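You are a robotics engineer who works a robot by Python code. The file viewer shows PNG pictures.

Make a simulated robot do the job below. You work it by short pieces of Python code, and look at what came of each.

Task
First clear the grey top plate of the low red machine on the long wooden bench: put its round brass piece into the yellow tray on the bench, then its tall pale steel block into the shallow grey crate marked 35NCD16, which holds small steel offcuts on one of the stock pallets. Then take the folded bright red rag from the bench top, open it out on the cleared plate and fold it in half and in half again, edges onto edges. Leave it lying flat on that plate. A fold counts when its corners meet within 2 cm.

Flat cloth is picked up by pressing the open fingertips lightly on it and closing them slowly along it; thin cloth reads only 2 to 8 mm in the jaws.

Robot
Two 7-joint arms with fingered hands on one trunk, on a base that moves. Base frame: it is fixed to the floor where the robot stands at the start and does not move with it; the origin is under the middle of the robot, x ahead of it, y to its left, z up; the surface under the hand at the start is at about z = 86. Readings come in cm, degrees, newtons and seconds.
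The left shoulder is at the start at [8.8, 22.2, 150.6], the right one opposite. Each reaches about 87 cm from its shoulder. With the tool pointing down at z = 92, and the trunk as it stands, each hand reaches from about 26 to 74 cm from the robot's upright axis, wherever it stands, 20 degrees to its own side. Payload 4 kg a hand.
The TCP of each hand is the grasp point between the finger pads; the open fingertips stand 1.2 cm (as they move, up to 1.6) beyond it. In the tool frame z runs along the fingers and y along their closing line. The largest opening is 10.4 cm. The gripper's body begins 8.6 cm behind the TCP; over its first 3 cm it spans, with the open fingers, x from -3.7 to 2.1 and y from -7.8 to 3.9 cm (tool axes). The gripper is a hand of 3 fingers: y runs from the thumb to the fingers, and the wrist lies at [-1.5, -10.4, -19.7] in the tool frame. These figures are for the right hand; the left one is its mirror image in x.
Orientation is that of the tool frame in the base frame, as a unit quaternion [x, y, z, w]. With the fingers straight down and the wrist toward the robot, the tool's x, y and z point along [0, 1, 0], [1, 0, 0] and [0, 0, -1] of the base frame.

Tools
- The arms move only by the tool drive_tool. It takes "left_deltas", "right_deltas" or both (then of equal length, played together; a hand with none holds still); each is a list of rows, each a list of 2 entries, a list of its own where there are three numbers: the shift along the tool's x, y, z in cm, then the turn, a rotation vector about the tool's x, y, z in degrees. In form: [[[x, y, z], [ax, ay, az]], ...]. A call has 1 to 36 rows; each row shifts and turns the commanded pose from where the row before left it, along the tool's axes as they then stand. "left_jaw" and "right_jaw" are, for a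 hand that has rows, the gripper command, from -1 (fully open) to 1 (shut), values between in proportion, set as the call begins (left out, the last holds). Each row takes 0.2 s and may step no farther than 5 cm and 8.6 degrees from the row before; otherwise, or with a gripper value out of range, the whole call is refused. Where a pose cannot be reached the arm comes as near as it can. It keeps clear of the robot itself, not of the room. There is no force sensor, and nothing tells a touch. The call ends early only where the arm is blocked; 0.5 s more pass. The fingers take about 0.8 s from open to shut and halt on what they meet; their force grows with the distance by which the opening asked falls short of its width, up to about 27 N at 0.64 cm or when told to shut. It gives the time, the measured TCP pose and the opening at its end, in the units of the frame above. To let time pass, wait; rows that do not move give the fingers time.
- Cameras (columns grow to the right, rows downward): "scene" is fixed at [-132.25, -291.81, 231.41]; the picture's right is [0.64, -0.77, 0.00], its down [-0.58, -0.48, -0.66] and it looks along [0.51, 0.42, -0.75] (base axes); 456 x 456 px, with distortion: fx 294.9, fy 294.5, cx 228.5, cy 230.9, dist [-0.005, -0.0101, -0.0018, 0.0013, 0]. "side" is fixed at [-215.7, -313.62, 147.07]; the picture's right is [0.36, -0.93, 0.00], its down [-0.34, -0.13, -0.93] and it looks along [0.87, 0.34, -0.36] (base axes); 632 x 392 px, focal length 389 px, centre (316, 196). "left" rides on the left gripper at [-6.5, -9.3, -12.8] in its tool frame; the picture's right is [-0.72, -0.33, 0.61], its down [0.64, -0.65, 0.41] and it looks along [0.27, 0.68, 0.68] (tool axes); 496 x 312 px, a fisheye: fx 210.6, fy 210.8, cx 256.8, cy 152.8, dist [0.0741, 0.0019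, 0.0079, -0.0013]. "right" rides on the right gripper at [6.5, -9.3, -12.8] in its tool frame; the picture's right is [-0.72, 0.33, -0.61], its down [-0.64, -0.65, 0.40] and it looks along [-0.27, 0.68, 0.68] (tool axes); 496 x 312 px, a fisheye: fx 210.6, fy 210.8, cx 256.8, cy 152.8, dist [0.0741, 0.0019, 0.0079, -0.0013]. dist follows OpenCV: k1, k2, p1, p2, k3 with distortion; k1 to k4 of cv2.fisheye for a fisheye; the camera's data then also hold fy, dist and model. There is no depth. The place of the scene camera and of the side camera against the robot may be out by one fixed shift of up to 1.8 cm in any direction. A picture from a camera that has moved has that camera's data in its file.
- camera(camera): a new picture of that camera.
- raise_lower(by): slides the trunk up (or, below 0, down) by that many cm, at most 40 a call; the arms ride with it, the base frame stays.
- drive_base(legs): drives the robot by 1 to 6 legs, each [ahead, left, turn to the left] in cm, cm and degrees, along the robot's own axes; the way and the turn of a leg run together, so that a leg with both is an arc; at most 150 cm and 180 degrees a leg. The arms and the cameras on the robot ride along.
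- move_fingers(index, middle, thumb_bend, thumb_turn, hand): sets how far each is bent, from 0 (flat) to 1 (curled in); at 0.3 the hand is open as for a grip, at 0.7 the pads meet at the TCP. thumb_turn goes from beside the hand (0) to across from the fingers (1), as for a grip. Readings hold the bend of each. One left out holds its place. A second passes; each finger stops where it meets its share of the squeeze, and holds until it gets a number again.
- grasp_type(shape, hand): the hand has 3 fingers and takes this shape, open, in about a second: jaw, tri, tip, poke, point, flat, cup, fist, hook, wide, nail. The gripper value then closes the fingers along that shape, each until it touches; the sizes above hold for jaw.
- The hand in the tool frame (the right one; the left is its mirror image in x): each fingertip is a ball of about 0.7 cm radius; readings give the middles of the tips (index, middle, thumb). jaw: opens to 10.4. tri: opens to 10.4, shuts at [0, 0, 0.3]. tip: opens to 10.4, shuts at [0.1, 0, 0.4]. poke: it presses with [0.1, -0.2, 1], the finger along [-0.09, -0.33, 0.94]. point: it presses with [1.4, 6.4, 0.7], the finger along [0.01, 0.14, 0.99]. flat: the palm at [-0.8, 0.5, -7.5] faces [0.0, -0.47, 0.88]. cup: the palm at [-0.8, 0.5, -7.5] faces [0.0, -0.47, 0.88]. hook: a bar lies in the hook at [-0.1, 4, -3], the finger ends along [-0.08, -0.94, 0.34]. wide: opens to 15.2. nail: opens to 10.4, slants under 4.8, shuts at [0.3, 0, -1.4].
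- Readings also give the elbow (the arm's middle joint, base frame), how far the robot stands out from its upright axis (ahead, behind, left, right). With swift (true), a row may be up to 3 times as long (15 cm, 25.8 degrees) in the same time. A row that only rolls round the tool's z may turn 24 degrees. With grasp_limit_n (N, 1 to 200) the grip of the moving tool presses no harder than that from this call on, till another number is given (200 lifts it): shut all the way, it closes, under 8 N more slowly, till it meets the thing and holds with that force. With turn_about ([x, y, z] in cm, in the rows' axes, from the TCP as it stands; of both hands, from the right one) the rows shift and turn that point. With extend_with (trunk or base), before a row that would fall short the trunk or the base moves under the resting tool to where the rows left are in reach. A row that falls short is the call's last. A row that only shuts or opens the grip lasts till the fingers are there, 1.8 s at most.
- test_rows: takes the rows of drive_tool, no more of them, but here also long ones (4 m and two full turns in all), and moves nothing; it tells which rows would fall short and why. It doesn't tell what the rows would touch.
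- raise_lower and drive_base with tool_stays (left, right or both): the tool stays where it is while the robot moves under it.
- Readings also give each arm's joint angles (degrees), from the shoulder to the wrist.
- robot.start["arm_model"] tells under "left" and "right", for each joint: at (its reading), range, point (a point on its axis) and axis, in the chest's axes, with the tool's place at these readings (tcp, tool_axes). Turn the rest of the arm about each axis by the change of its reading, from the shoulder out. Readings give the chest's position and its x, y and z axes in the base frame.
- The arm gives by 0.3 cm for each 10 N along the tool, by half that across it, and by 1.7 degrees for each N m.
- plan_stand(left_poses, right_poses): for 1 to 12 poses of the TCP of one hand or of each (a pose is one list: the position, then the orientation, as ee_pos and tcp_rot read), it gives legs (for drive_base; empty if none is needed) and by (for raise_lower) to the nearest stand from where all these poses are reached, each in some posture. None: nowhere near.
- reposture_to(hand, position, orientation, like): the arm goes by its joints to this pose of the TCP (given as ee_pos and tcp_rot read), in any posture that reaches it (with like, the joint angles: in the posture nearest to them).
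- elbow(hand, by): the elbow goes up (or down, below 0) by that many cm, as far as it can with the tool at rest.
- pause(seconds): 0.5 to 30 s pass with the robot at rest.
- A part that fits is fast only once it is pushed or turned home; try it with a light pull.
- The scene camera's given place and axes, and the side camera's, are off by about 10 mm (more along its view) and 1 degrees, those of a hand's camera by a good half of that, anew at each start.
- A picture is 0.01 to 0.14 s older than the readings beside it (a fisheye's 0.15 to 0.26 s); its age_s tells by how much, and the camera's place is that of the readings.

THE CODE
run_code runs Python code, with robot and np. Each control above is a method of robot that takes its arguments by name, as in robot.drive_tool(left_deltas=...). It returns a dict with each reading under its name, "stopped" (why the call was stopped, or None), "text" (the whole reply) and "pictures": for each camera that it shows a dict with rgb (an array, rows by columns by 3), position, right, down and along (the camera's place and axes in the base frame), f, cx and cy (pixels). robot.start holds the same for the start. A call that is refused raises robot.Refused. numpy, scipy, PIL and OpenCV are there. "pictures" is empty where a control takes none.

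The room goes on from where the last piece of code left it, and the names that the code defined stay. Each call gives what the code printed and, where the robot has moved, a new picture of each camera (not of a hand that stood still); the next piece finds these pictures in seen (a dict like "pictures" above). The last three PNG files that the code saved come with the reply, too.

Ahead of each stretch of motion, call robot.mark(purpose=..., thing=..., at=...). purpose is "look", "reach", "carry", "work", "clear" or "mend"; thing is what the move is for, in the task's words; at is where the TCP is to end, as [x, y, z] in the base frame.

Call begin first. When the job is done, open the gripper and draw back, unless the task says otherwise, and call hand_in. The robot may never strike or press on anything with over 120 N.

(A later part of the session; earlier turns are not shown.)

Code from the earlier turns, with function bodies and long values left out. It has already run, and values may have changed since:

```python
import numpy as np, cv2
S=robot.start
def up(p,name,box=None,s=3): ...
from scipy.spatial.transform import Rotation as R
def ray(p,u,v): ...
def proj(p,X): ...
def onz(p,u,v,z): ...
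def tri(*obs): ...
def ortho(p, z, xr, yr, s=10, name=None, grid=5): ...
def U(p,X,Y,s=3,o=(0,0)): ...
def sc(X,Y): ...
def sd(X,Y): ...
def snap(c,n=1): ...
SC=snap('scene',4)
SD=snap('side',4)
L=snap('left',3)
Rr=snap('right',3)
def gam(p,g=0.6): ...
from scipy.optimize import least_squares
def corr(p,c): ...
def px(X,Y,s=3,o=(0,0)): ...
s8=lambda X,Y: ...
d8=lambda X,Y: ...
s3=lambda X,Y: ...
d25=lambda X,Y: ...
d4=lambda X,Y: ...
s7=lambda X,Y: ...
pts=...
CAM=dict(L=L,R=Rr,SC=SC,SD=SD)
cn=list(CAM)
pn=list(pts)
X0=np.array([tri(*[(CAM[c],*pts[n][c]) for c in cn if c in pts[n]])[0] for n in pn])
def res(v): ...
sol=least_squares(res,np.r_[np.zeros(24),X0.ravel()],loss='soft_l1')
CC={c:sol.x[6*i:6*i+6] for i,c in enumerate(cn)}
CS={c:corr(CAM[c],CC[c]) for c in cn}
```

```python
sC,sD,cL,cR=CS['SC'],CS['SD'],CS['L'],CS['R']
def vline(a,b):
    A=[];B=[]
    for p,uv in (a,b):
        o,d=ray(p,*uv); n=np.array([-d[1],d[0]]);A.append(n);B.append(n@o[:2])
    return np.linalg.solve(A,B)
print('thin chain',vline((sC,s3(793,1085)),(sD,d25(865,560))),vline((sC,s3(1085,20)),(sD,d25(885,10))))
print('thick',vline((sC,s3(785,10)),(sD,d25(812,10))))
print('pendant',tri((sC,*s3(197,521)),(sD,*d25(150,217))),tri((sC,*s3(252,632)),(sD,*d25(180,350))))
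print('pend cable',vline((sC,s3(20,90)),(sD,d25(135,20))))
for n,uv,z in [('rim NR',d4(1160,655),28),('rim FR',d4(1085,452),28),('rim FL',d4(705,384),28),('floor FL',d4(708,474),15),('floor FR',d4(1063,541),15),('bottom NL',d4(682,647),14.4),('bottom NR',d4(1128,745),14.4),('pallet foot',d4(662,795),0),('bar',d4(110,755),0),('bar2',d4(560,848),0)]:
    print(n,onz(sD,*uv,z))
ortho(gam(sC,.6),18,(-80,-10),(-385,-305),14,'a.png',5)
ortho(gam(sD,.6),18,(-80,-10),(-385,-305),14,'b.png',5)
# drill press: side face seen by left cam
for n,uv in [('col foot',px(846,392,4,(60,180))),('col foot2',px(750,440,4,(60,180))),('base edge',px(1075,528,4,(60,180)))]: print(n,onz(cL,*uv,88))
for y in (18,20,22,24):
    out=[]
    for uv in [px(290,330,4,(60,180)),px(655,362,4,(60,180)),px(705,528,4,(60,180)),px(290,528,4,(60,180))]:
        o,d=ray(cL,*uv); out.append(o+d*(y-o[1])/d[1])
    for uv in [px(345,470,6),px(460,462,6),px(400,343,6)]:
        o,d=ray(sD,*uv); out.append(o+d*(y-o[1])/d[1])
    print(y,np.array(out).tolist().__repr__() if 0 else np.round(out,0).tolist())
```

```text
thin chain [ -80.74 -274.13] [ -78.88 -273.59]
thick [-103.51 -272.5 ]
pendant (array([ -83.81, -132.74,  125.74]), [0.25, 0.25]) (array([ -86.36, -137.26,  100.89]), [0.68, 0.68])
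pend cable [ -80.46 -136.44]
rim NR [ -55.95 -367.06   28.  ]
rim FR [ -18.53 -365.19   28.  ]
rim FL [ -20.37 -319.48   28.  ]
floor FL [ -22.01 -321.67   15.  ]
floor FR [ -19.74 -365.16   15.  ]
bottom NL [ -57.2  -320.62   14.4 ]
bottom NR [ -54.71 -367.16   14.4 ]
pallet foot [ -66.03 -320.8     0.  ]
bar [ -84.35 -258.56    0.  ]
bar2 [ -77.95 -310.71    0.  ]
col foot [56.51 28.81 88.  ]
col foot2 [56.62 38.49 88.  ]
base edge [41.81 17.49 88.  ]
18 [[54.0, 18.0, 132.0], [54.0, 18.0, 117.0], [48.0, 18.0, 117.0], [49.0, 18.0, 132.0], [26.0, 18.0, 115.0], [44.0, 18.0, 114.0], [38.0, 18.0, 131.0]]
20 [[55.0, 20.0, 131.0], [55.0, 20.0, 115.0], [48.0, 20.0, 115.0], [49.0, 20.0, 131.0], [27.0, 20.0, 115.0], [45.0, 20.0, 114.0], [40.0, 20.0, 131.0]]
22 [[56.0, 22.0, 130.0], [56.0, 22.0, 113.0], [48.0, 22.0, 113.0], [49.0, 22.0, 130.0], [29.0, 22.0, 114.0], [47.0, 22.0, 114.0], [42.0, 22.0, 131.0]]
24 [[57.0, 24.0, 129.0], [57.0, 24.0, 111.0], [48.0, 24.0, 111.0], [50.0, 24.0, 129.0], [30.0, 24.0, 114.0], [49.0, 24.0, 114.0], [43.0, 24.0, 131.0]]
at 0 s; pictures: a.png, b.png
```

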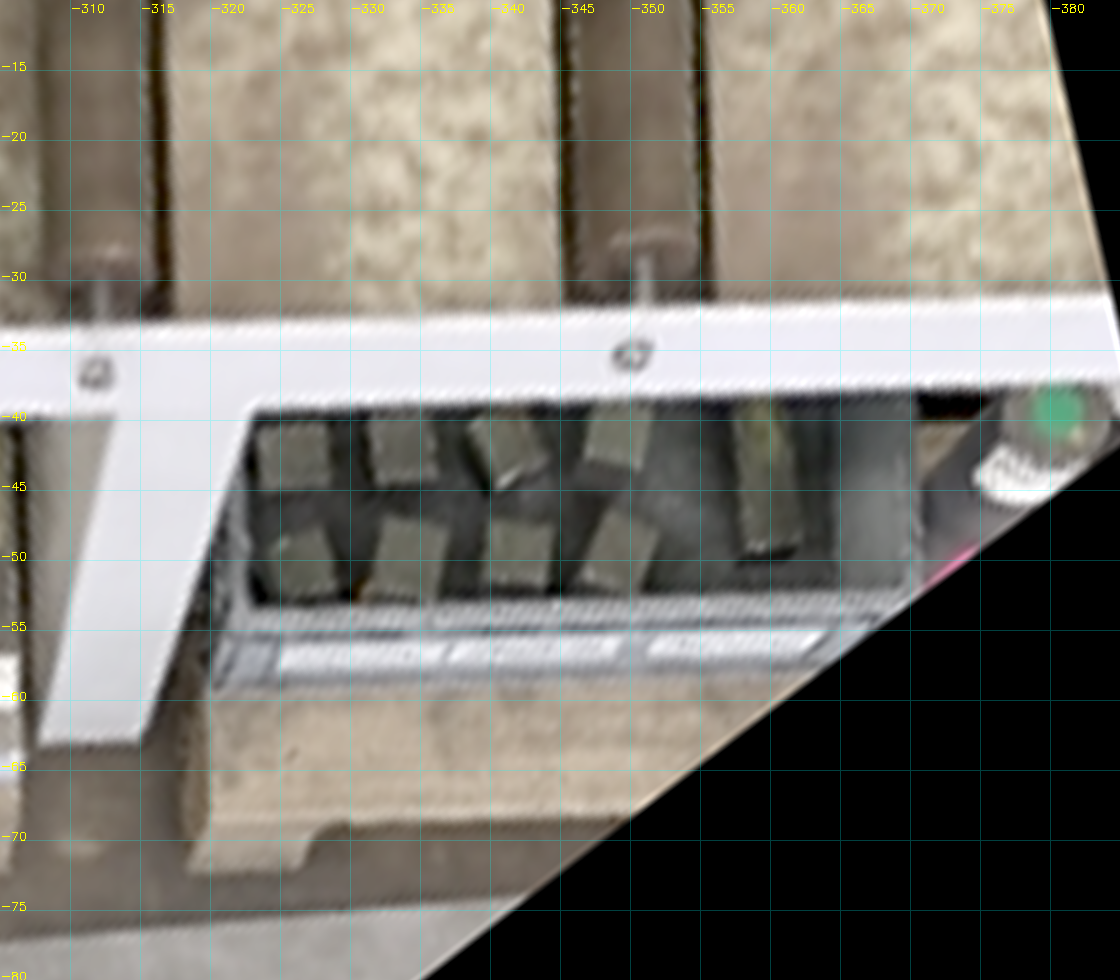

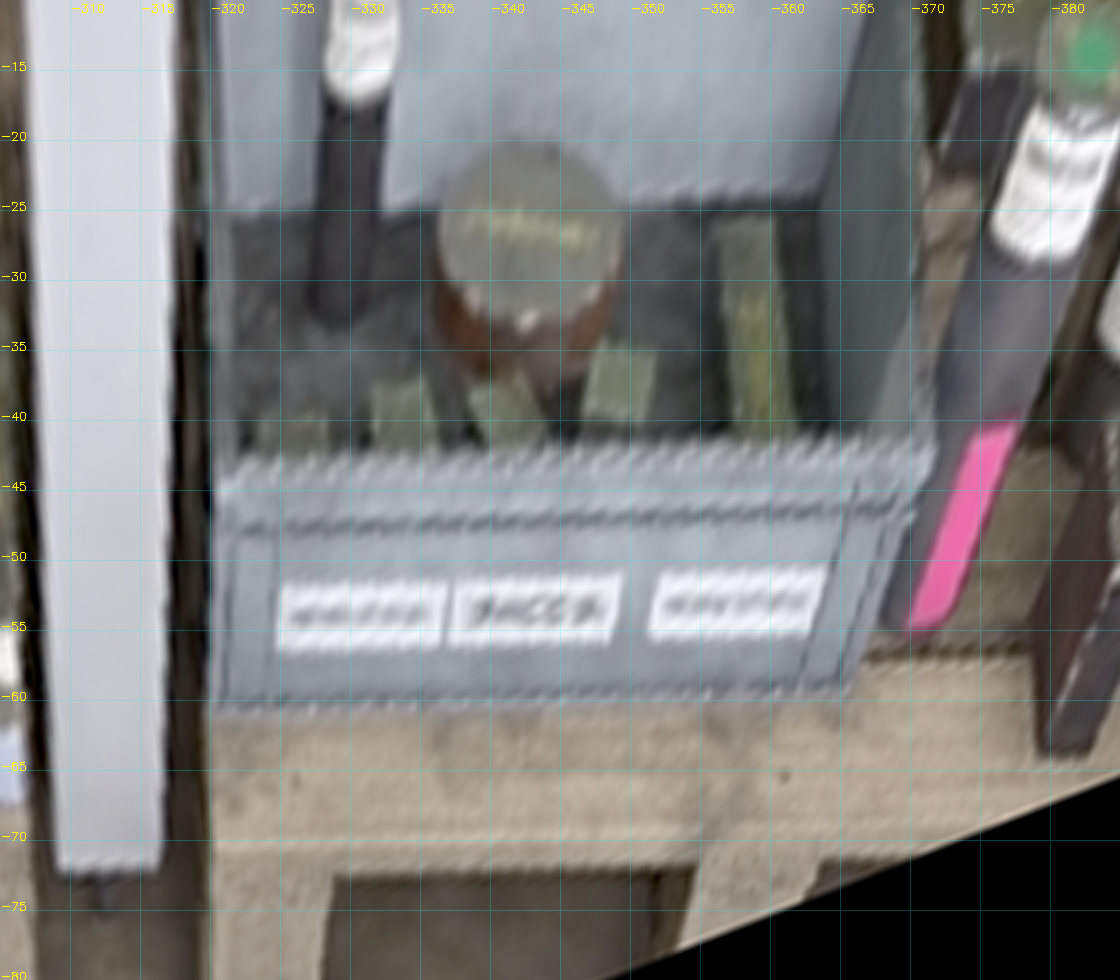

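```python
from scipy.interpolate import PchipInterpolator
from scipy.spatial.transform import Slerp
ST=dict(S)
def upd(r):
    for k,v in r.items():
        if k not in('pictures','text'): ST[k]=v
    return r
def pose(h): return np.array(ST[h+'_ee_pos'],float),R.from_quat(ST[h+'_tcp_rot'])
RD=R.from_matrix(np.array([[0,1,0],[1,0,0],[0,0,-1.]]))
def ori(yaw=0,tilt=0,roll=0):
    # yaw about base z; tilt>0: fingers point ahead; roll about the horizontal ahead axis
    return R.from_euler('z',yaw,degrees=True)*R.from_euler('x',roll,degrees=True)*R.from_euler('y',-tilt,degrees=True)*RD
def dense(p0,r0,wps,N=400):
    P=[p0]+[np.array(w[0],float) for w in wps]; Q=[r0]
    for w in wps: Q.append(w[1] if w[1] is not None else Q[-1])
    d=[max(np.linalg.norm(P[i+1]-P[i]),np.degrees((Q[i].inv()*Q[i+1]).magnitude())*.5,1e-3) for i in range(len(wps))]
    t=np.r_[0,np.cumsum(d)]; tt=np.linspace(0,t[-1],N)
    return PchipInterpolator(t,np.array(P))(tt),Slerp(t,R.concatenate(Q))(np.clip(tt,0,t[-1]))
def cost(PP,QQ,v,w):
    c=np.maximum(np.linalg.norm(np.diff(PP,axis=0),axis=1)/v,np.degrees((QQ[:-1].inv()*QQ[1:]).magnitude())/w)+1e-9
    return np.r_[0,np.cumsum(c)]
def ease(n):
    wt=np.ones(n)
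    if n>=3: wt[0]=.6; wt[-1]=.45
    if n>=6: wt[-2]=.8
    return np.r_[0,np.cumsum(wt)]/wt.sum(),wt.sum()
def to_rows(p0,r0,Ps,Qs):
    rows=[];p,r=p0,r0
    for a,b in zip(Ps,Qs):
        rows.append([r.inv().apply(a-p).round(4).tolist(),np.degrees((r.inv()*b).as_rotvec()).round(4).tolist()]); p,r=a,b
    return rows
def plan(paths,v=4.,w=7.5,nmin=1):
    D={h:dense(*pose(h),wps) for h,wps in paths.items()}
    C={h:cost(*D[h],v,w) for h in D}; tot=max(c[-1] for c in C.values())
    n=max(nmin,1)
    while ease(n)[1]<tot: n+=1
    s=ease(n)[0][1:]; out={}
    for h in D:
        PP,QQ=D[h]; idx=np.interp(s*C[h][-1],C[h],np.arange(len(PP)))
        Ps=np.stack([np.interp(idx,np.arange(len(PP)),PP[:,k]) for k in range(3)],1)
        Qs=Slerp(np.arange(len(PP)),QQ)(np.clip(idx,0,len(PP)-1))
        out[h+'_deltas']=to_rows(*pose(h),Ps,[Qs[i] for i in range(n)])
    return out
def show():
    for h in('left','right'):
        p,r=pose(h); e=(r*RD.inv()).as_euler('ZXY',degrees=True)
        print(h,p,'yaw,tilt,roll',np.array([e[0],-e[2],e[1]]).round(1),'gap',ST[h+'_finger_gap'],'elb',ST[h+'_elbow'],'q',ST[h+'_joint angles'])
    print('t',ST['clock'],'base',ST['robot x, y, heading'],'trunk',ST['trunk travel left (down, up)'],'out',ST['stands out'],'stopped',ST['stopped'])
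def go(paths,v=4.,w=7.5,nmin=1,quiet=False,**kw):
    a=plan(paths,v,w,nmin); n=len(next(iter(a.values())))
    for i in range(0,n,36):
        r=upd(robot.drive_tool(**{k:x[i:i+36] for k,x in a.items()},**kw))
        if r['stopped']: print('STOP',r['stopped']); break
    if not quiet: print('rows',n); show()
    return r
def test(paths,v=4.,w=7.5):
    a=plan(paths,v,w); r=robot.test_rows(**{k:x[:36] for k,x in a.items()}); print(r['text']); return r
def hold(h,jaw,n=1,**kw):
    r=upd(robot.drive_tool(**{h+'_deltas':[[[0,0,0],[0,0,0]]]*n,h+'_jaw':jaw},**kw)); return r
def gapcmd(g): return float(np.clip(1-2*g/10.4,-1,1))
def cam(c,n=1):
    p=snap(c,n); return corr(p,CC[{'left':'L','right':'R','scene':'SC','side':'SD'}[c]])
for uv in [(1024,746),(1093,700),(1141,765),(1067,817)]: print(onz(cL,*px(*uv),104.3))
print(onz(cL,*px(1153,768),96.9),onz(cL,*px(1108,703),96.9))
robot.mark(purpose='reach',thing='round brass piece',at=[49.9,-18.3,98.5])
path={'right':[([49,-24,110],ori()),([49.9,-18.3,104.5],ori())]}
test(path)
r=go(path,right_jaw=gapcmd(8))
print(r['text'])
pr=cam('right'); up(pr,'a.png',s=3); ortho(pr,99.9,(40,60),(-28,-8),35,'b.png',1)
```

```text
[ 50.78   3.3  104.3 ]
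[ 50.76  -1.4  104.3 ]
[ 46.36  -1.63 104.3 ]
[ 46.13   3.22 104.3 ]
[46.26 -1.39 96.9 ] [51.36 -1.3  96.9 ]
every row is in reach
right fingertips at the last pose, as now bent (base frame): [[55.7, -17.7, 104.3], [55.8, -19.4, 104.2], [44.0, -18.3, 104.3]]
rows 8
left [ 53.42   0.92 128.69] yaw,tilt,roll [-0.  -0.1  0.1] gap 10.33 elb [36.93, 32.72, 139.82] q [60.9, 33.8, -52.9, 115.5, 36.9, -101.4, 75.0]
right [ 49.88 -18.23 104.63] yaw,tilt,roll [-0.   0.5 -0.2] gap 8.2 elb [10.46, -33.18, 119.26] q [1.0, 21.4, -20.5, 112.0, 3.7, -70.7, 28.0]
t 2.9 base [0.01, 0.29, -0.1] trunk [-91.0, 3.0] out [61.0, 30.6, 39.5, 40.3] stopped None
clock: 2.9
left_ee_pos: [53.42, 0.92, 128.69]
left_tcp_rot: [0.707, 0.707, 0.0, -0.001]
left_finger_gap: 10.33
left_shape: jaw
left_bend: [0.3, 0.3, 0.3, 0.97]
left_fingertips: [[-0.53, 5.84, 0.3], [1.08, 5.95, 0.3], [0.01, -5.91, 0.2]]
left_joint angles: [60.9, 33.8, -52.9, 115.5, 36.9, -101.4, 75.0]
left_elbow: [36.93, 32.72, 139.82]
right_ee_pos: [49.88, -18.23, 104.63]
right_tcp_rot: [0.707, 0.707, 0.002, 0.004]
right_finger_gap: 8.2
right_shape: jaw
right_bend: [0.39, 0.39, 0.37, 0.99]
right_fingertips: [[0.57, 4.69, 0.42], [-1.06, 4.73, 0.45], [-0.02, -4.81, 0.25]]
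right_joint angles: [1.0, 21.4, -20.5, 112.0, 3.7, -70.7, 28.0]
right_elbow: [10.46, -33.18, 119.26]
right joints allow a turn about the tool's z of: [70.0, -220.0]
trunk travel left (down, up): [-91.0, 3.0]
robot x, y, heading: [0.01, 0.29, -0.1]
stands out: [61.0, 30.6, 39.5, 40.3]
chest position: [0.36, -0.01, 149.43]
chest axes: [[1.0, 0.0, -0.0022], [0.0, 1.0, 0.0004], [0.0022, -0.0004, 1.0]]
at 3 s; pictures: scene, right, side, a.png, b.png
```

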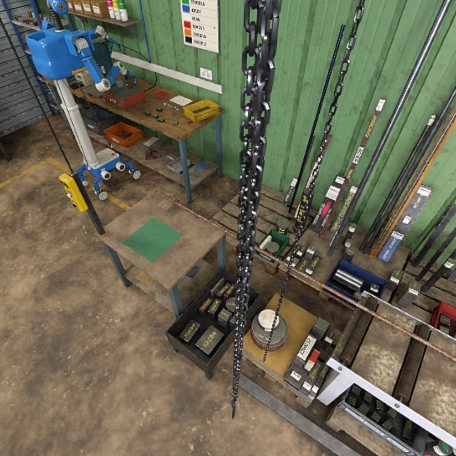

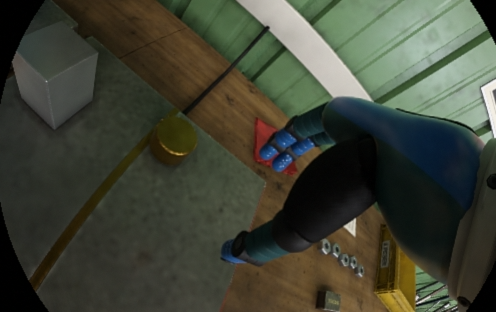

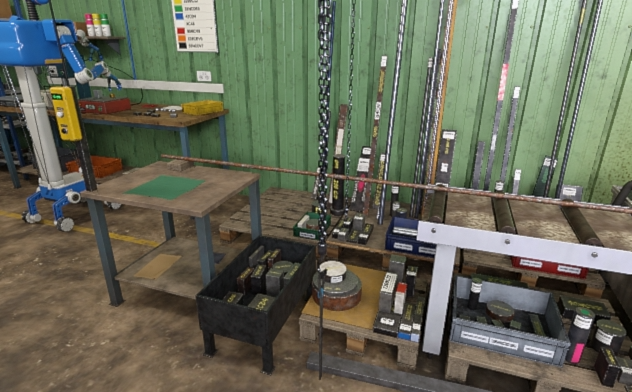

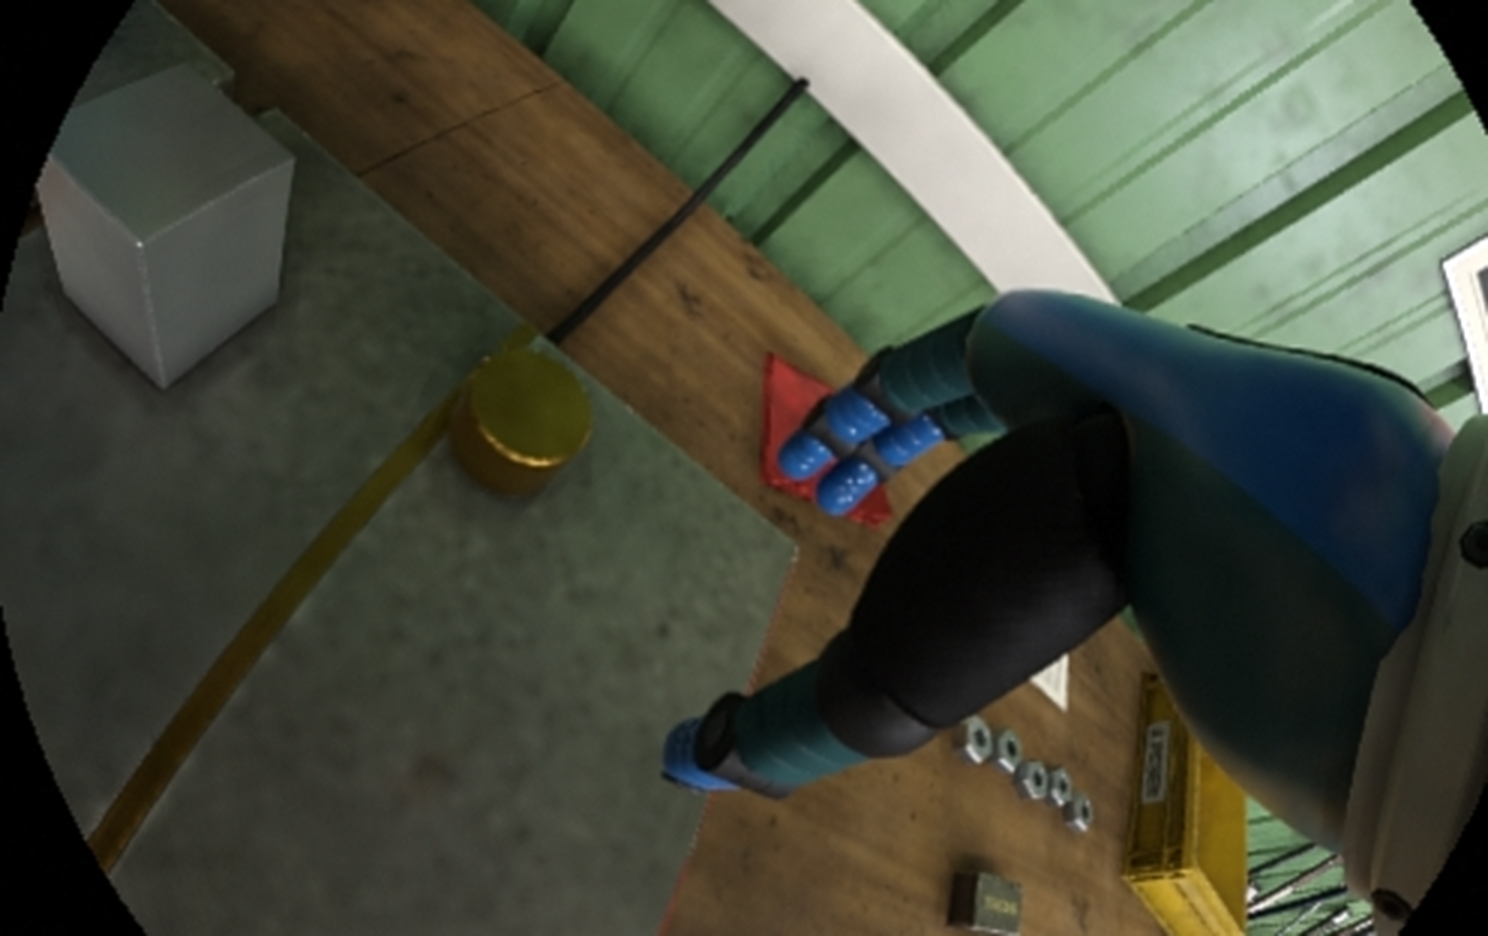

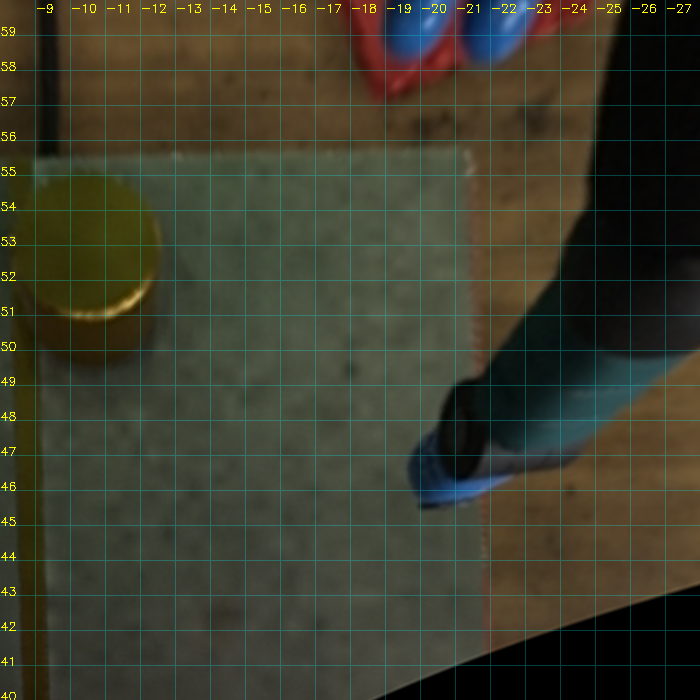

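```python
pl=cam('left',2); pr=cam('right',2)
up(pl,'a.png',s=3); up(cam('scene',3),'b.png',(80,40,180,120),s=10); up(cam('side',3),'c.png',(50,30,170,130),s=9)
print(pl['position'],pr['position'])
```

```text
[ 43.97  -5.46 141.58] [ 40.77 -11.82 117.13]
at 3 s; pictures: a.png, b.png, c.png
```

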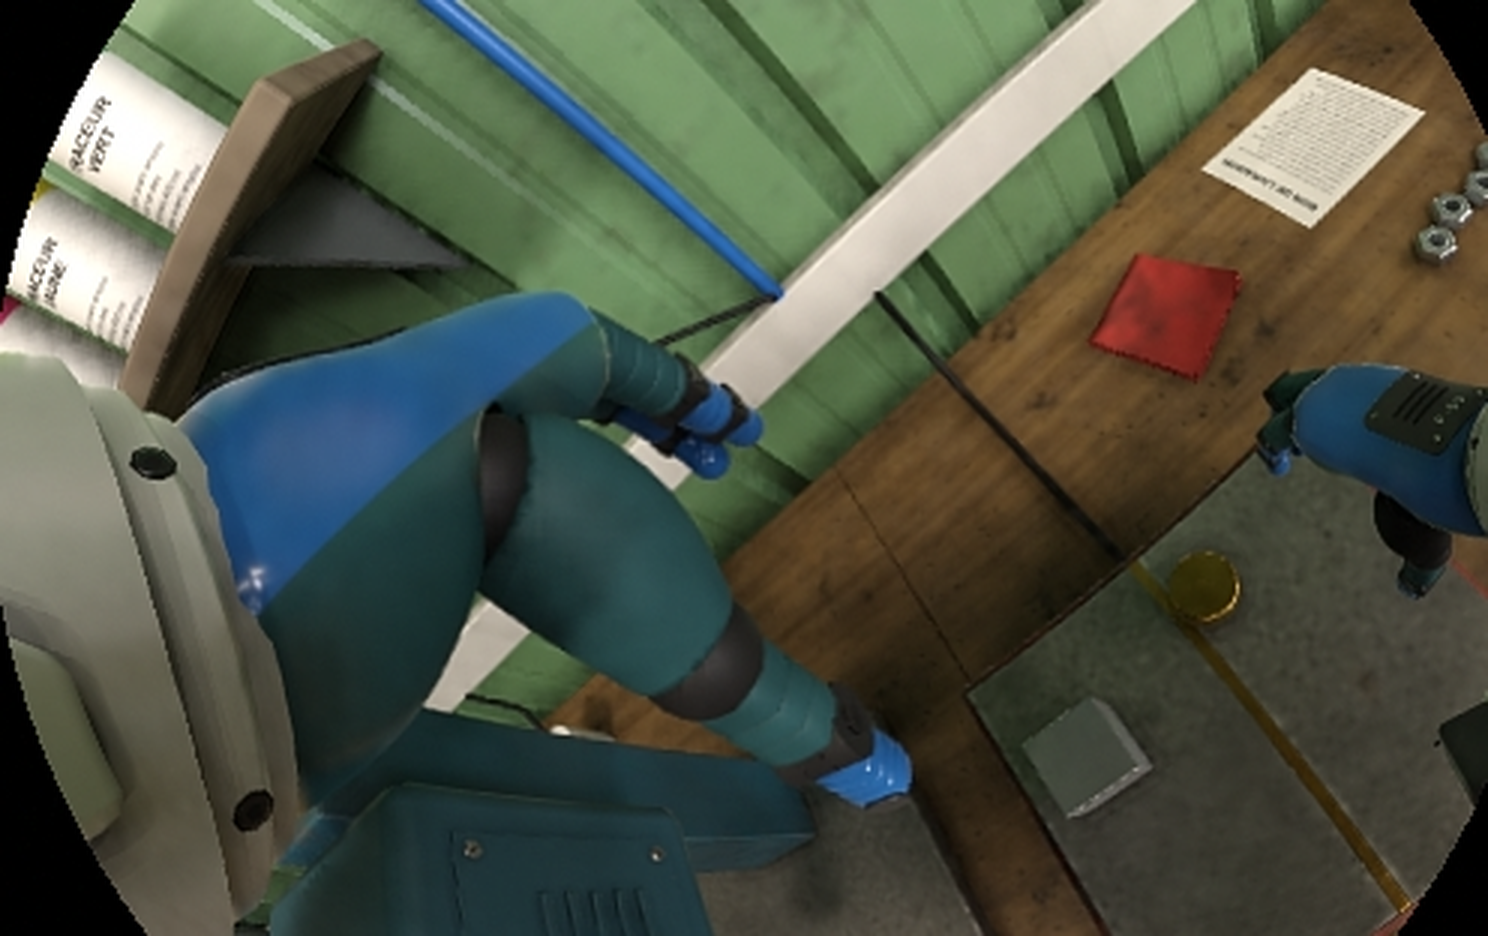

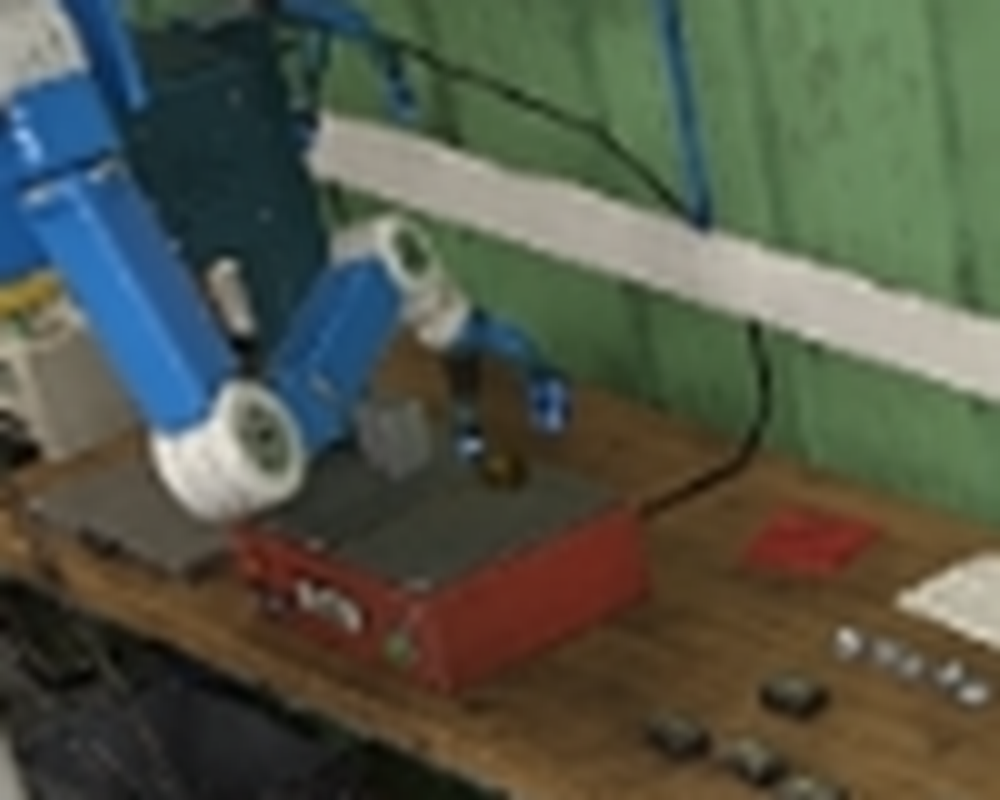

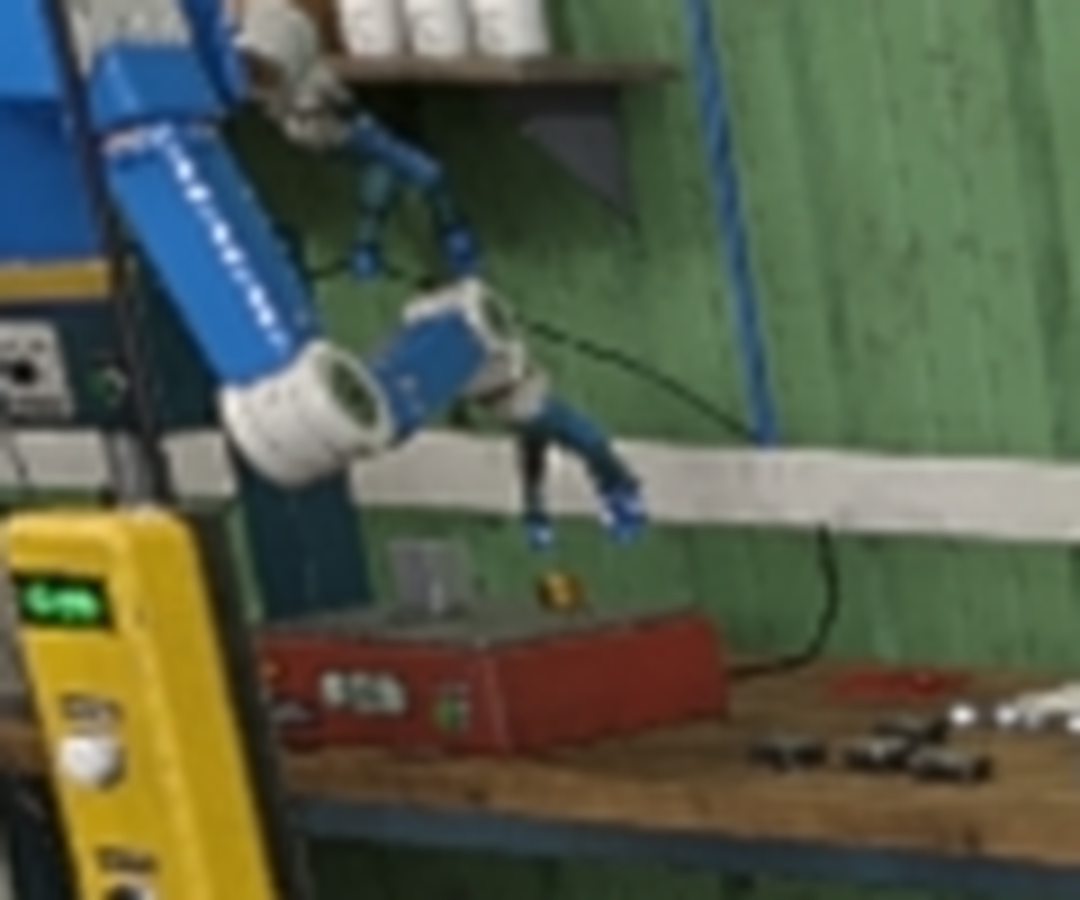

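```python
print('brass',tri(U(pl,1205,586),U(pr,531,405)))
print('block top NR',tri(U(pl,1141,765),U(pr,141,245)),'top FR',tri(U(pl,1093,700),U(pr,294,159)),'top FL',tri(U(pl,1024,746),U(pr,188,64)),'bot NR',tri(U(pl,1153,768),U(pr,164,388)))
print('plate FR',tri(U(cR,408,385),U(pr,797,546),U(cL,1286,421)),'FL',tri(U(pl,969,695),U(pr,277,110)),'stripe',tri(U(pl,1135,566),U(pr,530,328)))
ortho(pr,99.9,(43,63),(-20,0),35,'a.png',1);ortho(pl,99.9,(43,63),(-20,0),35,'b.png',1)
```

```text
brass (array([ 52.82, -10.44, 100.08]), [0.0, 0.0])
block top NR (array([ 46.27,  -1.49, 103.88]), [0.01, 0.01]) top FR (array([ 50.8 ,  -1.35, 103.94]), [0.12, 0.12]) top FL (array([ 50.8 ,   3.46, 103.86]), [0.06, 0.06]) bot NR (array([46.13, -1.36, 97.51]), [0.04, 0.04])
plate FR (array([ 58.56, -23.09,  96.56]), [0.08, 0.08, 0.09]) FL (array([57.2 ,  6.57, 97.31]), [0.06, 0.06]) stripe (array([57.45, -8.07, 97.44]), [0.02, 0.02])
at 3 s; pictures: a.png, b.png
```

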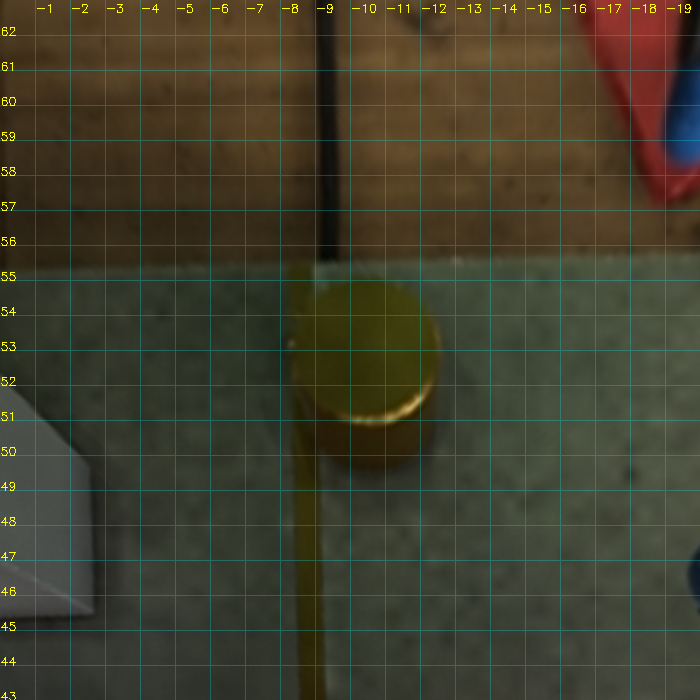

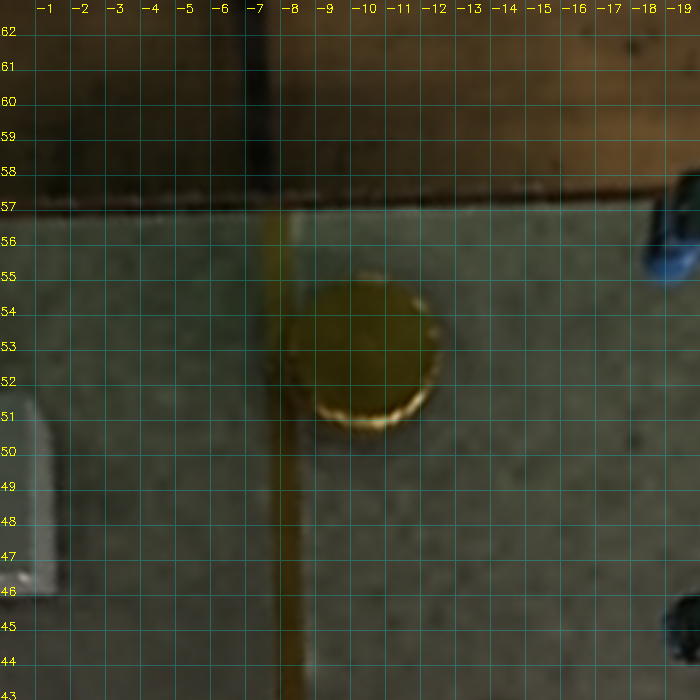

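```python
robot.mark(purpose='reach',thing='round brass piece',at=[52.85,-10.3,99.15])
r=go({'right':[([52.6,-11,102.8],ori()),([52.85,-10.25,99.15],ori())]},v=3,right_jaw=gapcmd(7))
pr2=cam('right'); up(pr2,'a.png',s=2); ortho(pr2,100,(43,63),(-20,0),30,'b.png',1)
```

```text
rows 5
left [ 53.42   0.92 128.69] yaw,tilt,roll [-0.  -0.1  0.1] gap 10.33 elb [36.93, 32.72, 139.82] q [60.9, 33.8, -53.0, 115.6, 36.9, -101.4, 75.0]
right [ 52.79 -10.34  98.93] yaw,tilt,roll [-0.  -0.2  0.2] gap 6.77 elb [14.48, -27.94, 118.62] q [8.0, 12.6, -28.2, 95.1, -5.1, -64.4, 34.8]
t 4.3 base [0.01, 0.29, -0.1] trunk [-91.0, 3.0] out [61.0, 30.6, 39.5, 35.0] stopped None
at 4 s; pictures: scene, right, side, a.png, b.png
```

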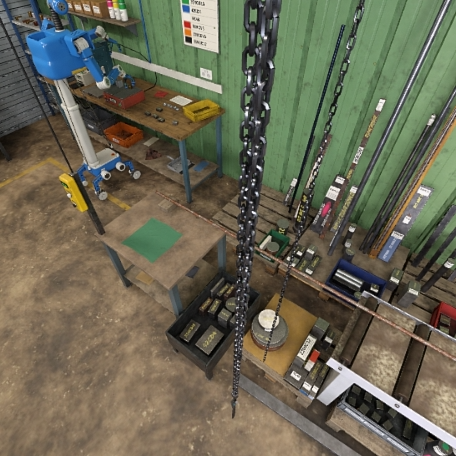

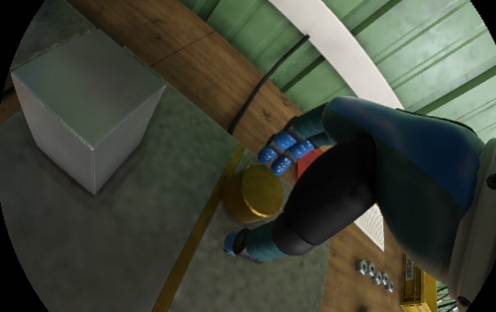

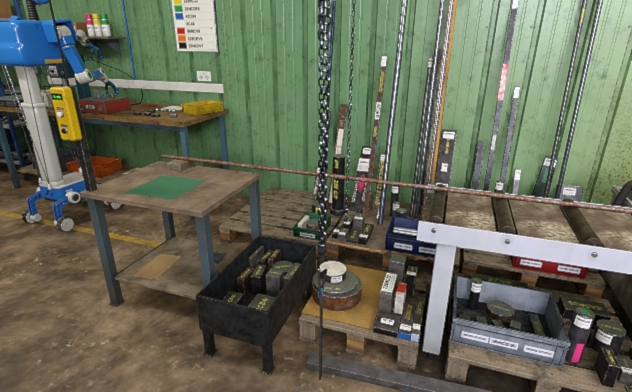

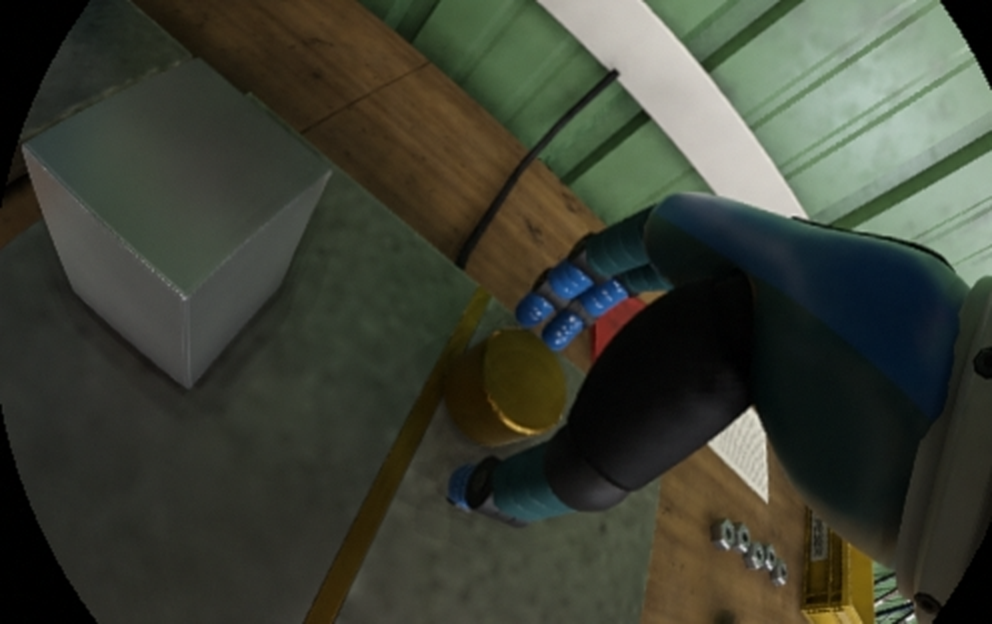

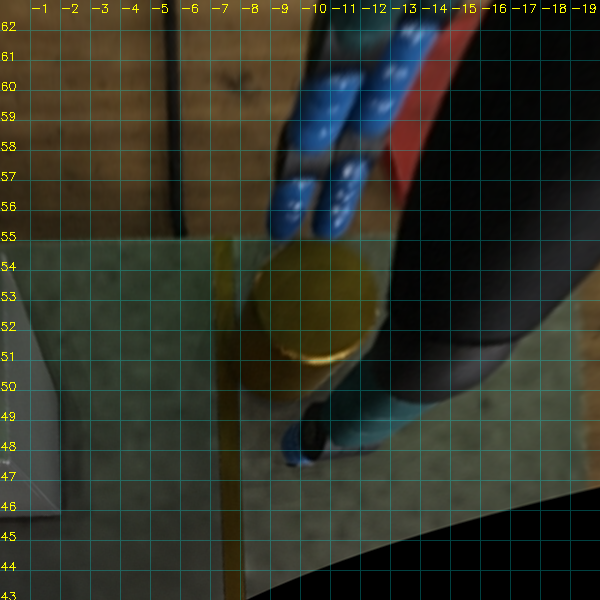

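```python
r=hold('right',1,1); print(ST['right_finger_gap'],ST['right_fingertips'])
robot.mark(purpose='carry',thing='round brass piece',at=[67,-91,88.5])
r=go({'right':[([52.8,-11,103],ori()),([55,-22,110],ori(-4)),([58,-38,113],ori(-12))]})
pr3=cam('right',2); up(pr3,'a.png',s=3); ortho(pr3,87,(65,90),(-40,-15),35,'b.png',0)
```

```text
3.54 [[0.6, 2.56, 0.3], [-1.09, 2.49, 0.46], [0.09, -2.52, 0.32]]
rows 10
left [ 53.47   0.76 128.56] yaw,tilt,roll [-0.  -0.1  0.1] gap 10.33 elb [36.93, 32.72, 139.82] q [60.8, 33.8, -52.9, 115.7, 36.9, -101.5, 75.0]
right [ 57.76 -38.06 113.13] yaw,tilt,roll [-12.2   0.3  -0.1] gap 3.34 elb [16.03, -40.19, 124.1] q [10.8, 33.9, 1.4, 101.4, 22.6, -75.3, 20.3]
t 9.5 base [0.01, 0.29, -0.1] trunk [-91.0, 3.0] out [63.7, 30.6, 39.4, 47.3] stopped None
at 9 s; pictures: scene, right, side, a.png, b.png
```

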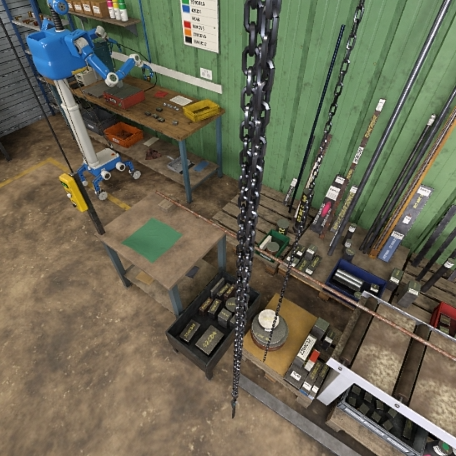

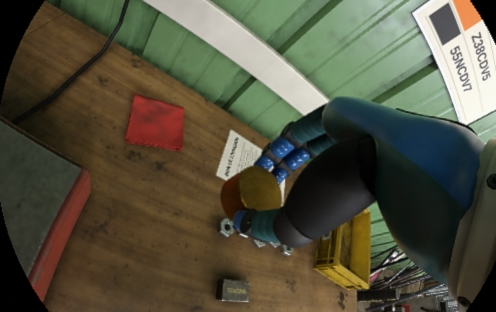

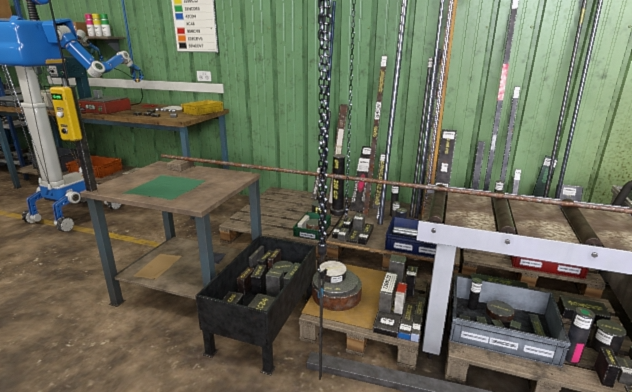

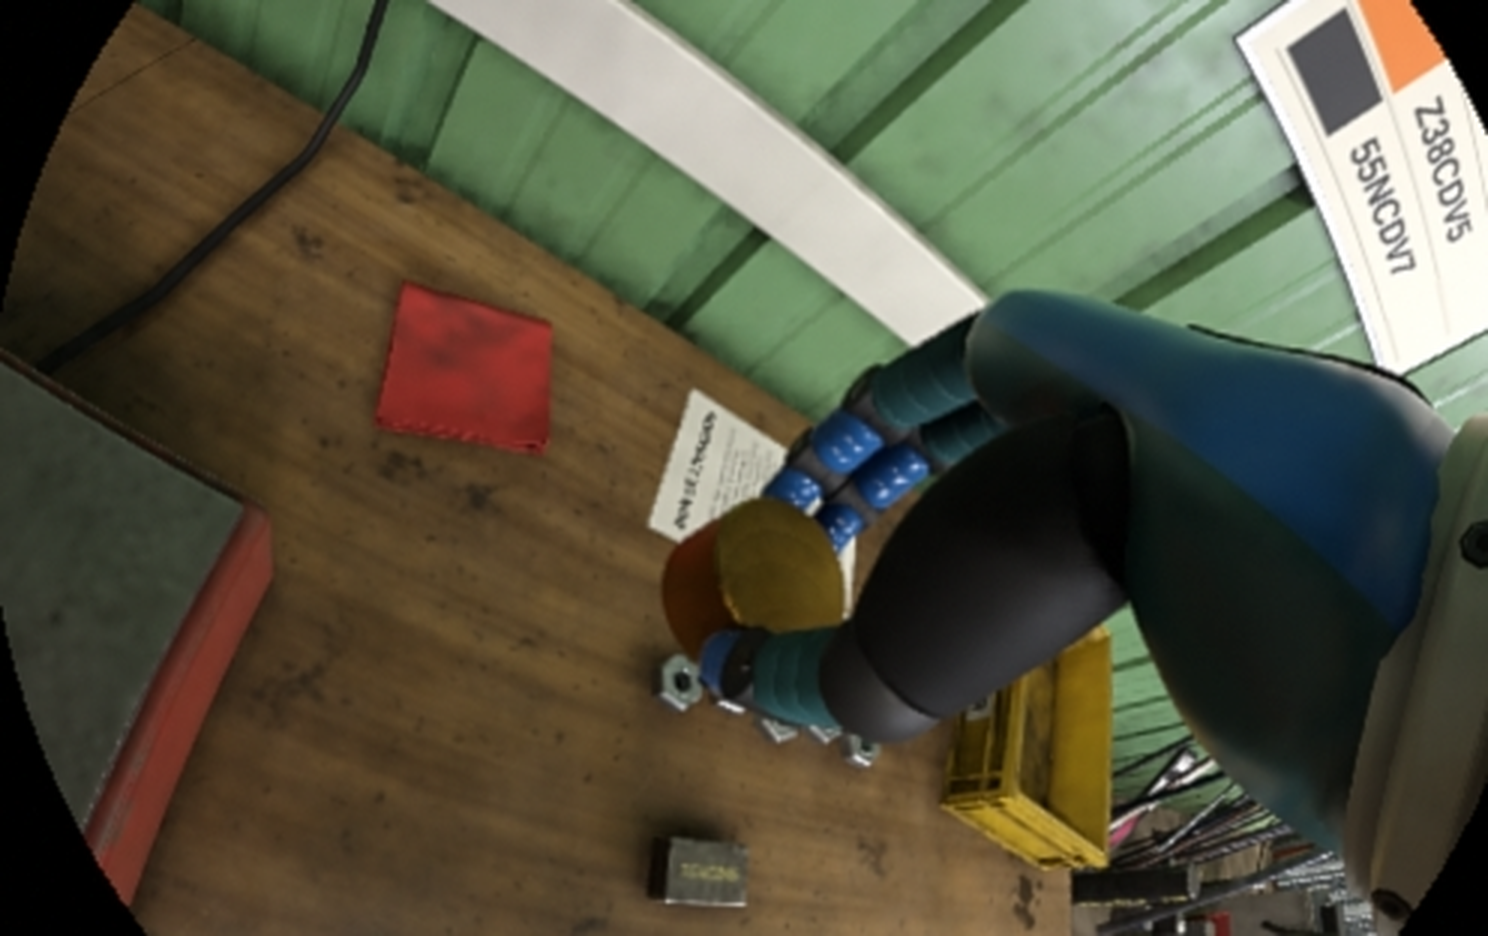

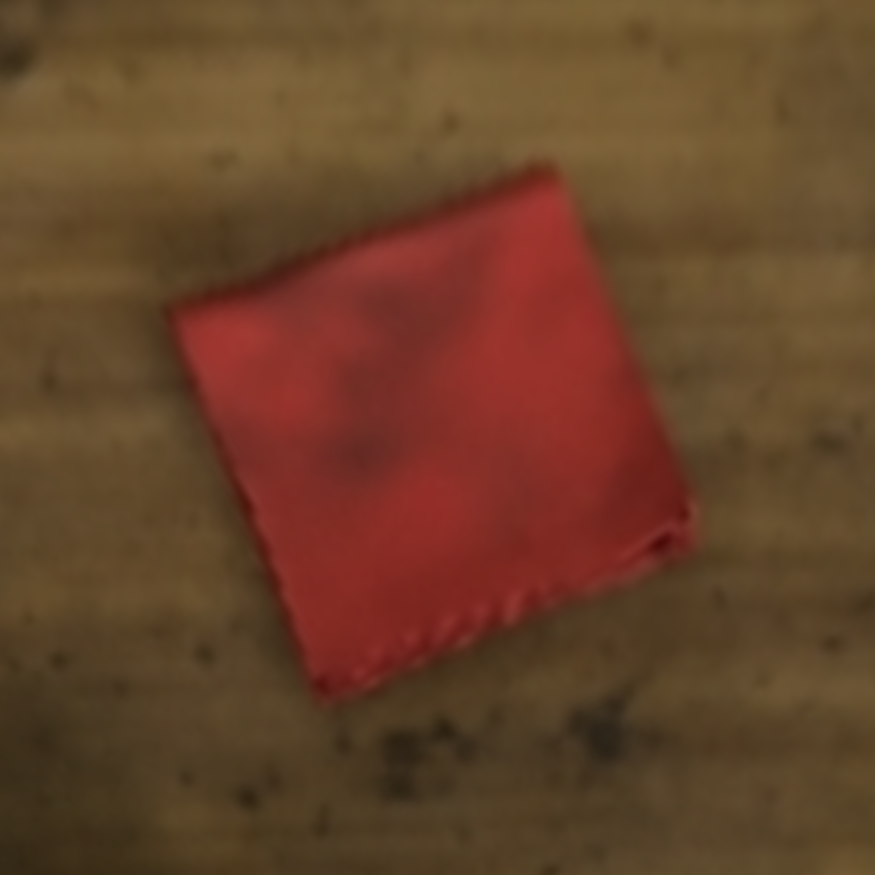

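```python
robot.mark(purpose='carry',thing='round brass piece',at=[67,-91,88.5])
r=upd(robot.drive_base(legs=[[0,-42,0]],tool_stays='left')); show()
pr4=cam('right',2); up(pr4,'a.png',s=3); ortho(pr4,94.2,(50,95),(-115,-70),18,'b.png',5)
```

```text
left [ 53.49   0.97 128.73] yaw,tilt,roll [-0.2 -0.1  0.1] gap 10.33 elb [12.51, 12.24, 152.43] q [15.3, 95.2, -20.6, 110.4, 75.0, -49.3, 30.8]
right [ 57.68 -79.77 113.  ] yaw,tilt,roll [-12.3   0.3  -0.2] gap 3.33 elb [16.24, -81.73, 124.25] q [10.8, 33.8, 1.3, 101.0, 22.5, -74.8, 20.2]
t 18.3 base [-0.09, -41.46, -0.3] trunk [-91.3, 2.7] out [63.7, 30.7, 60.8, 47.1] stopped None
at 18 s; pictures: scene, right, side, a.png, b.png
```

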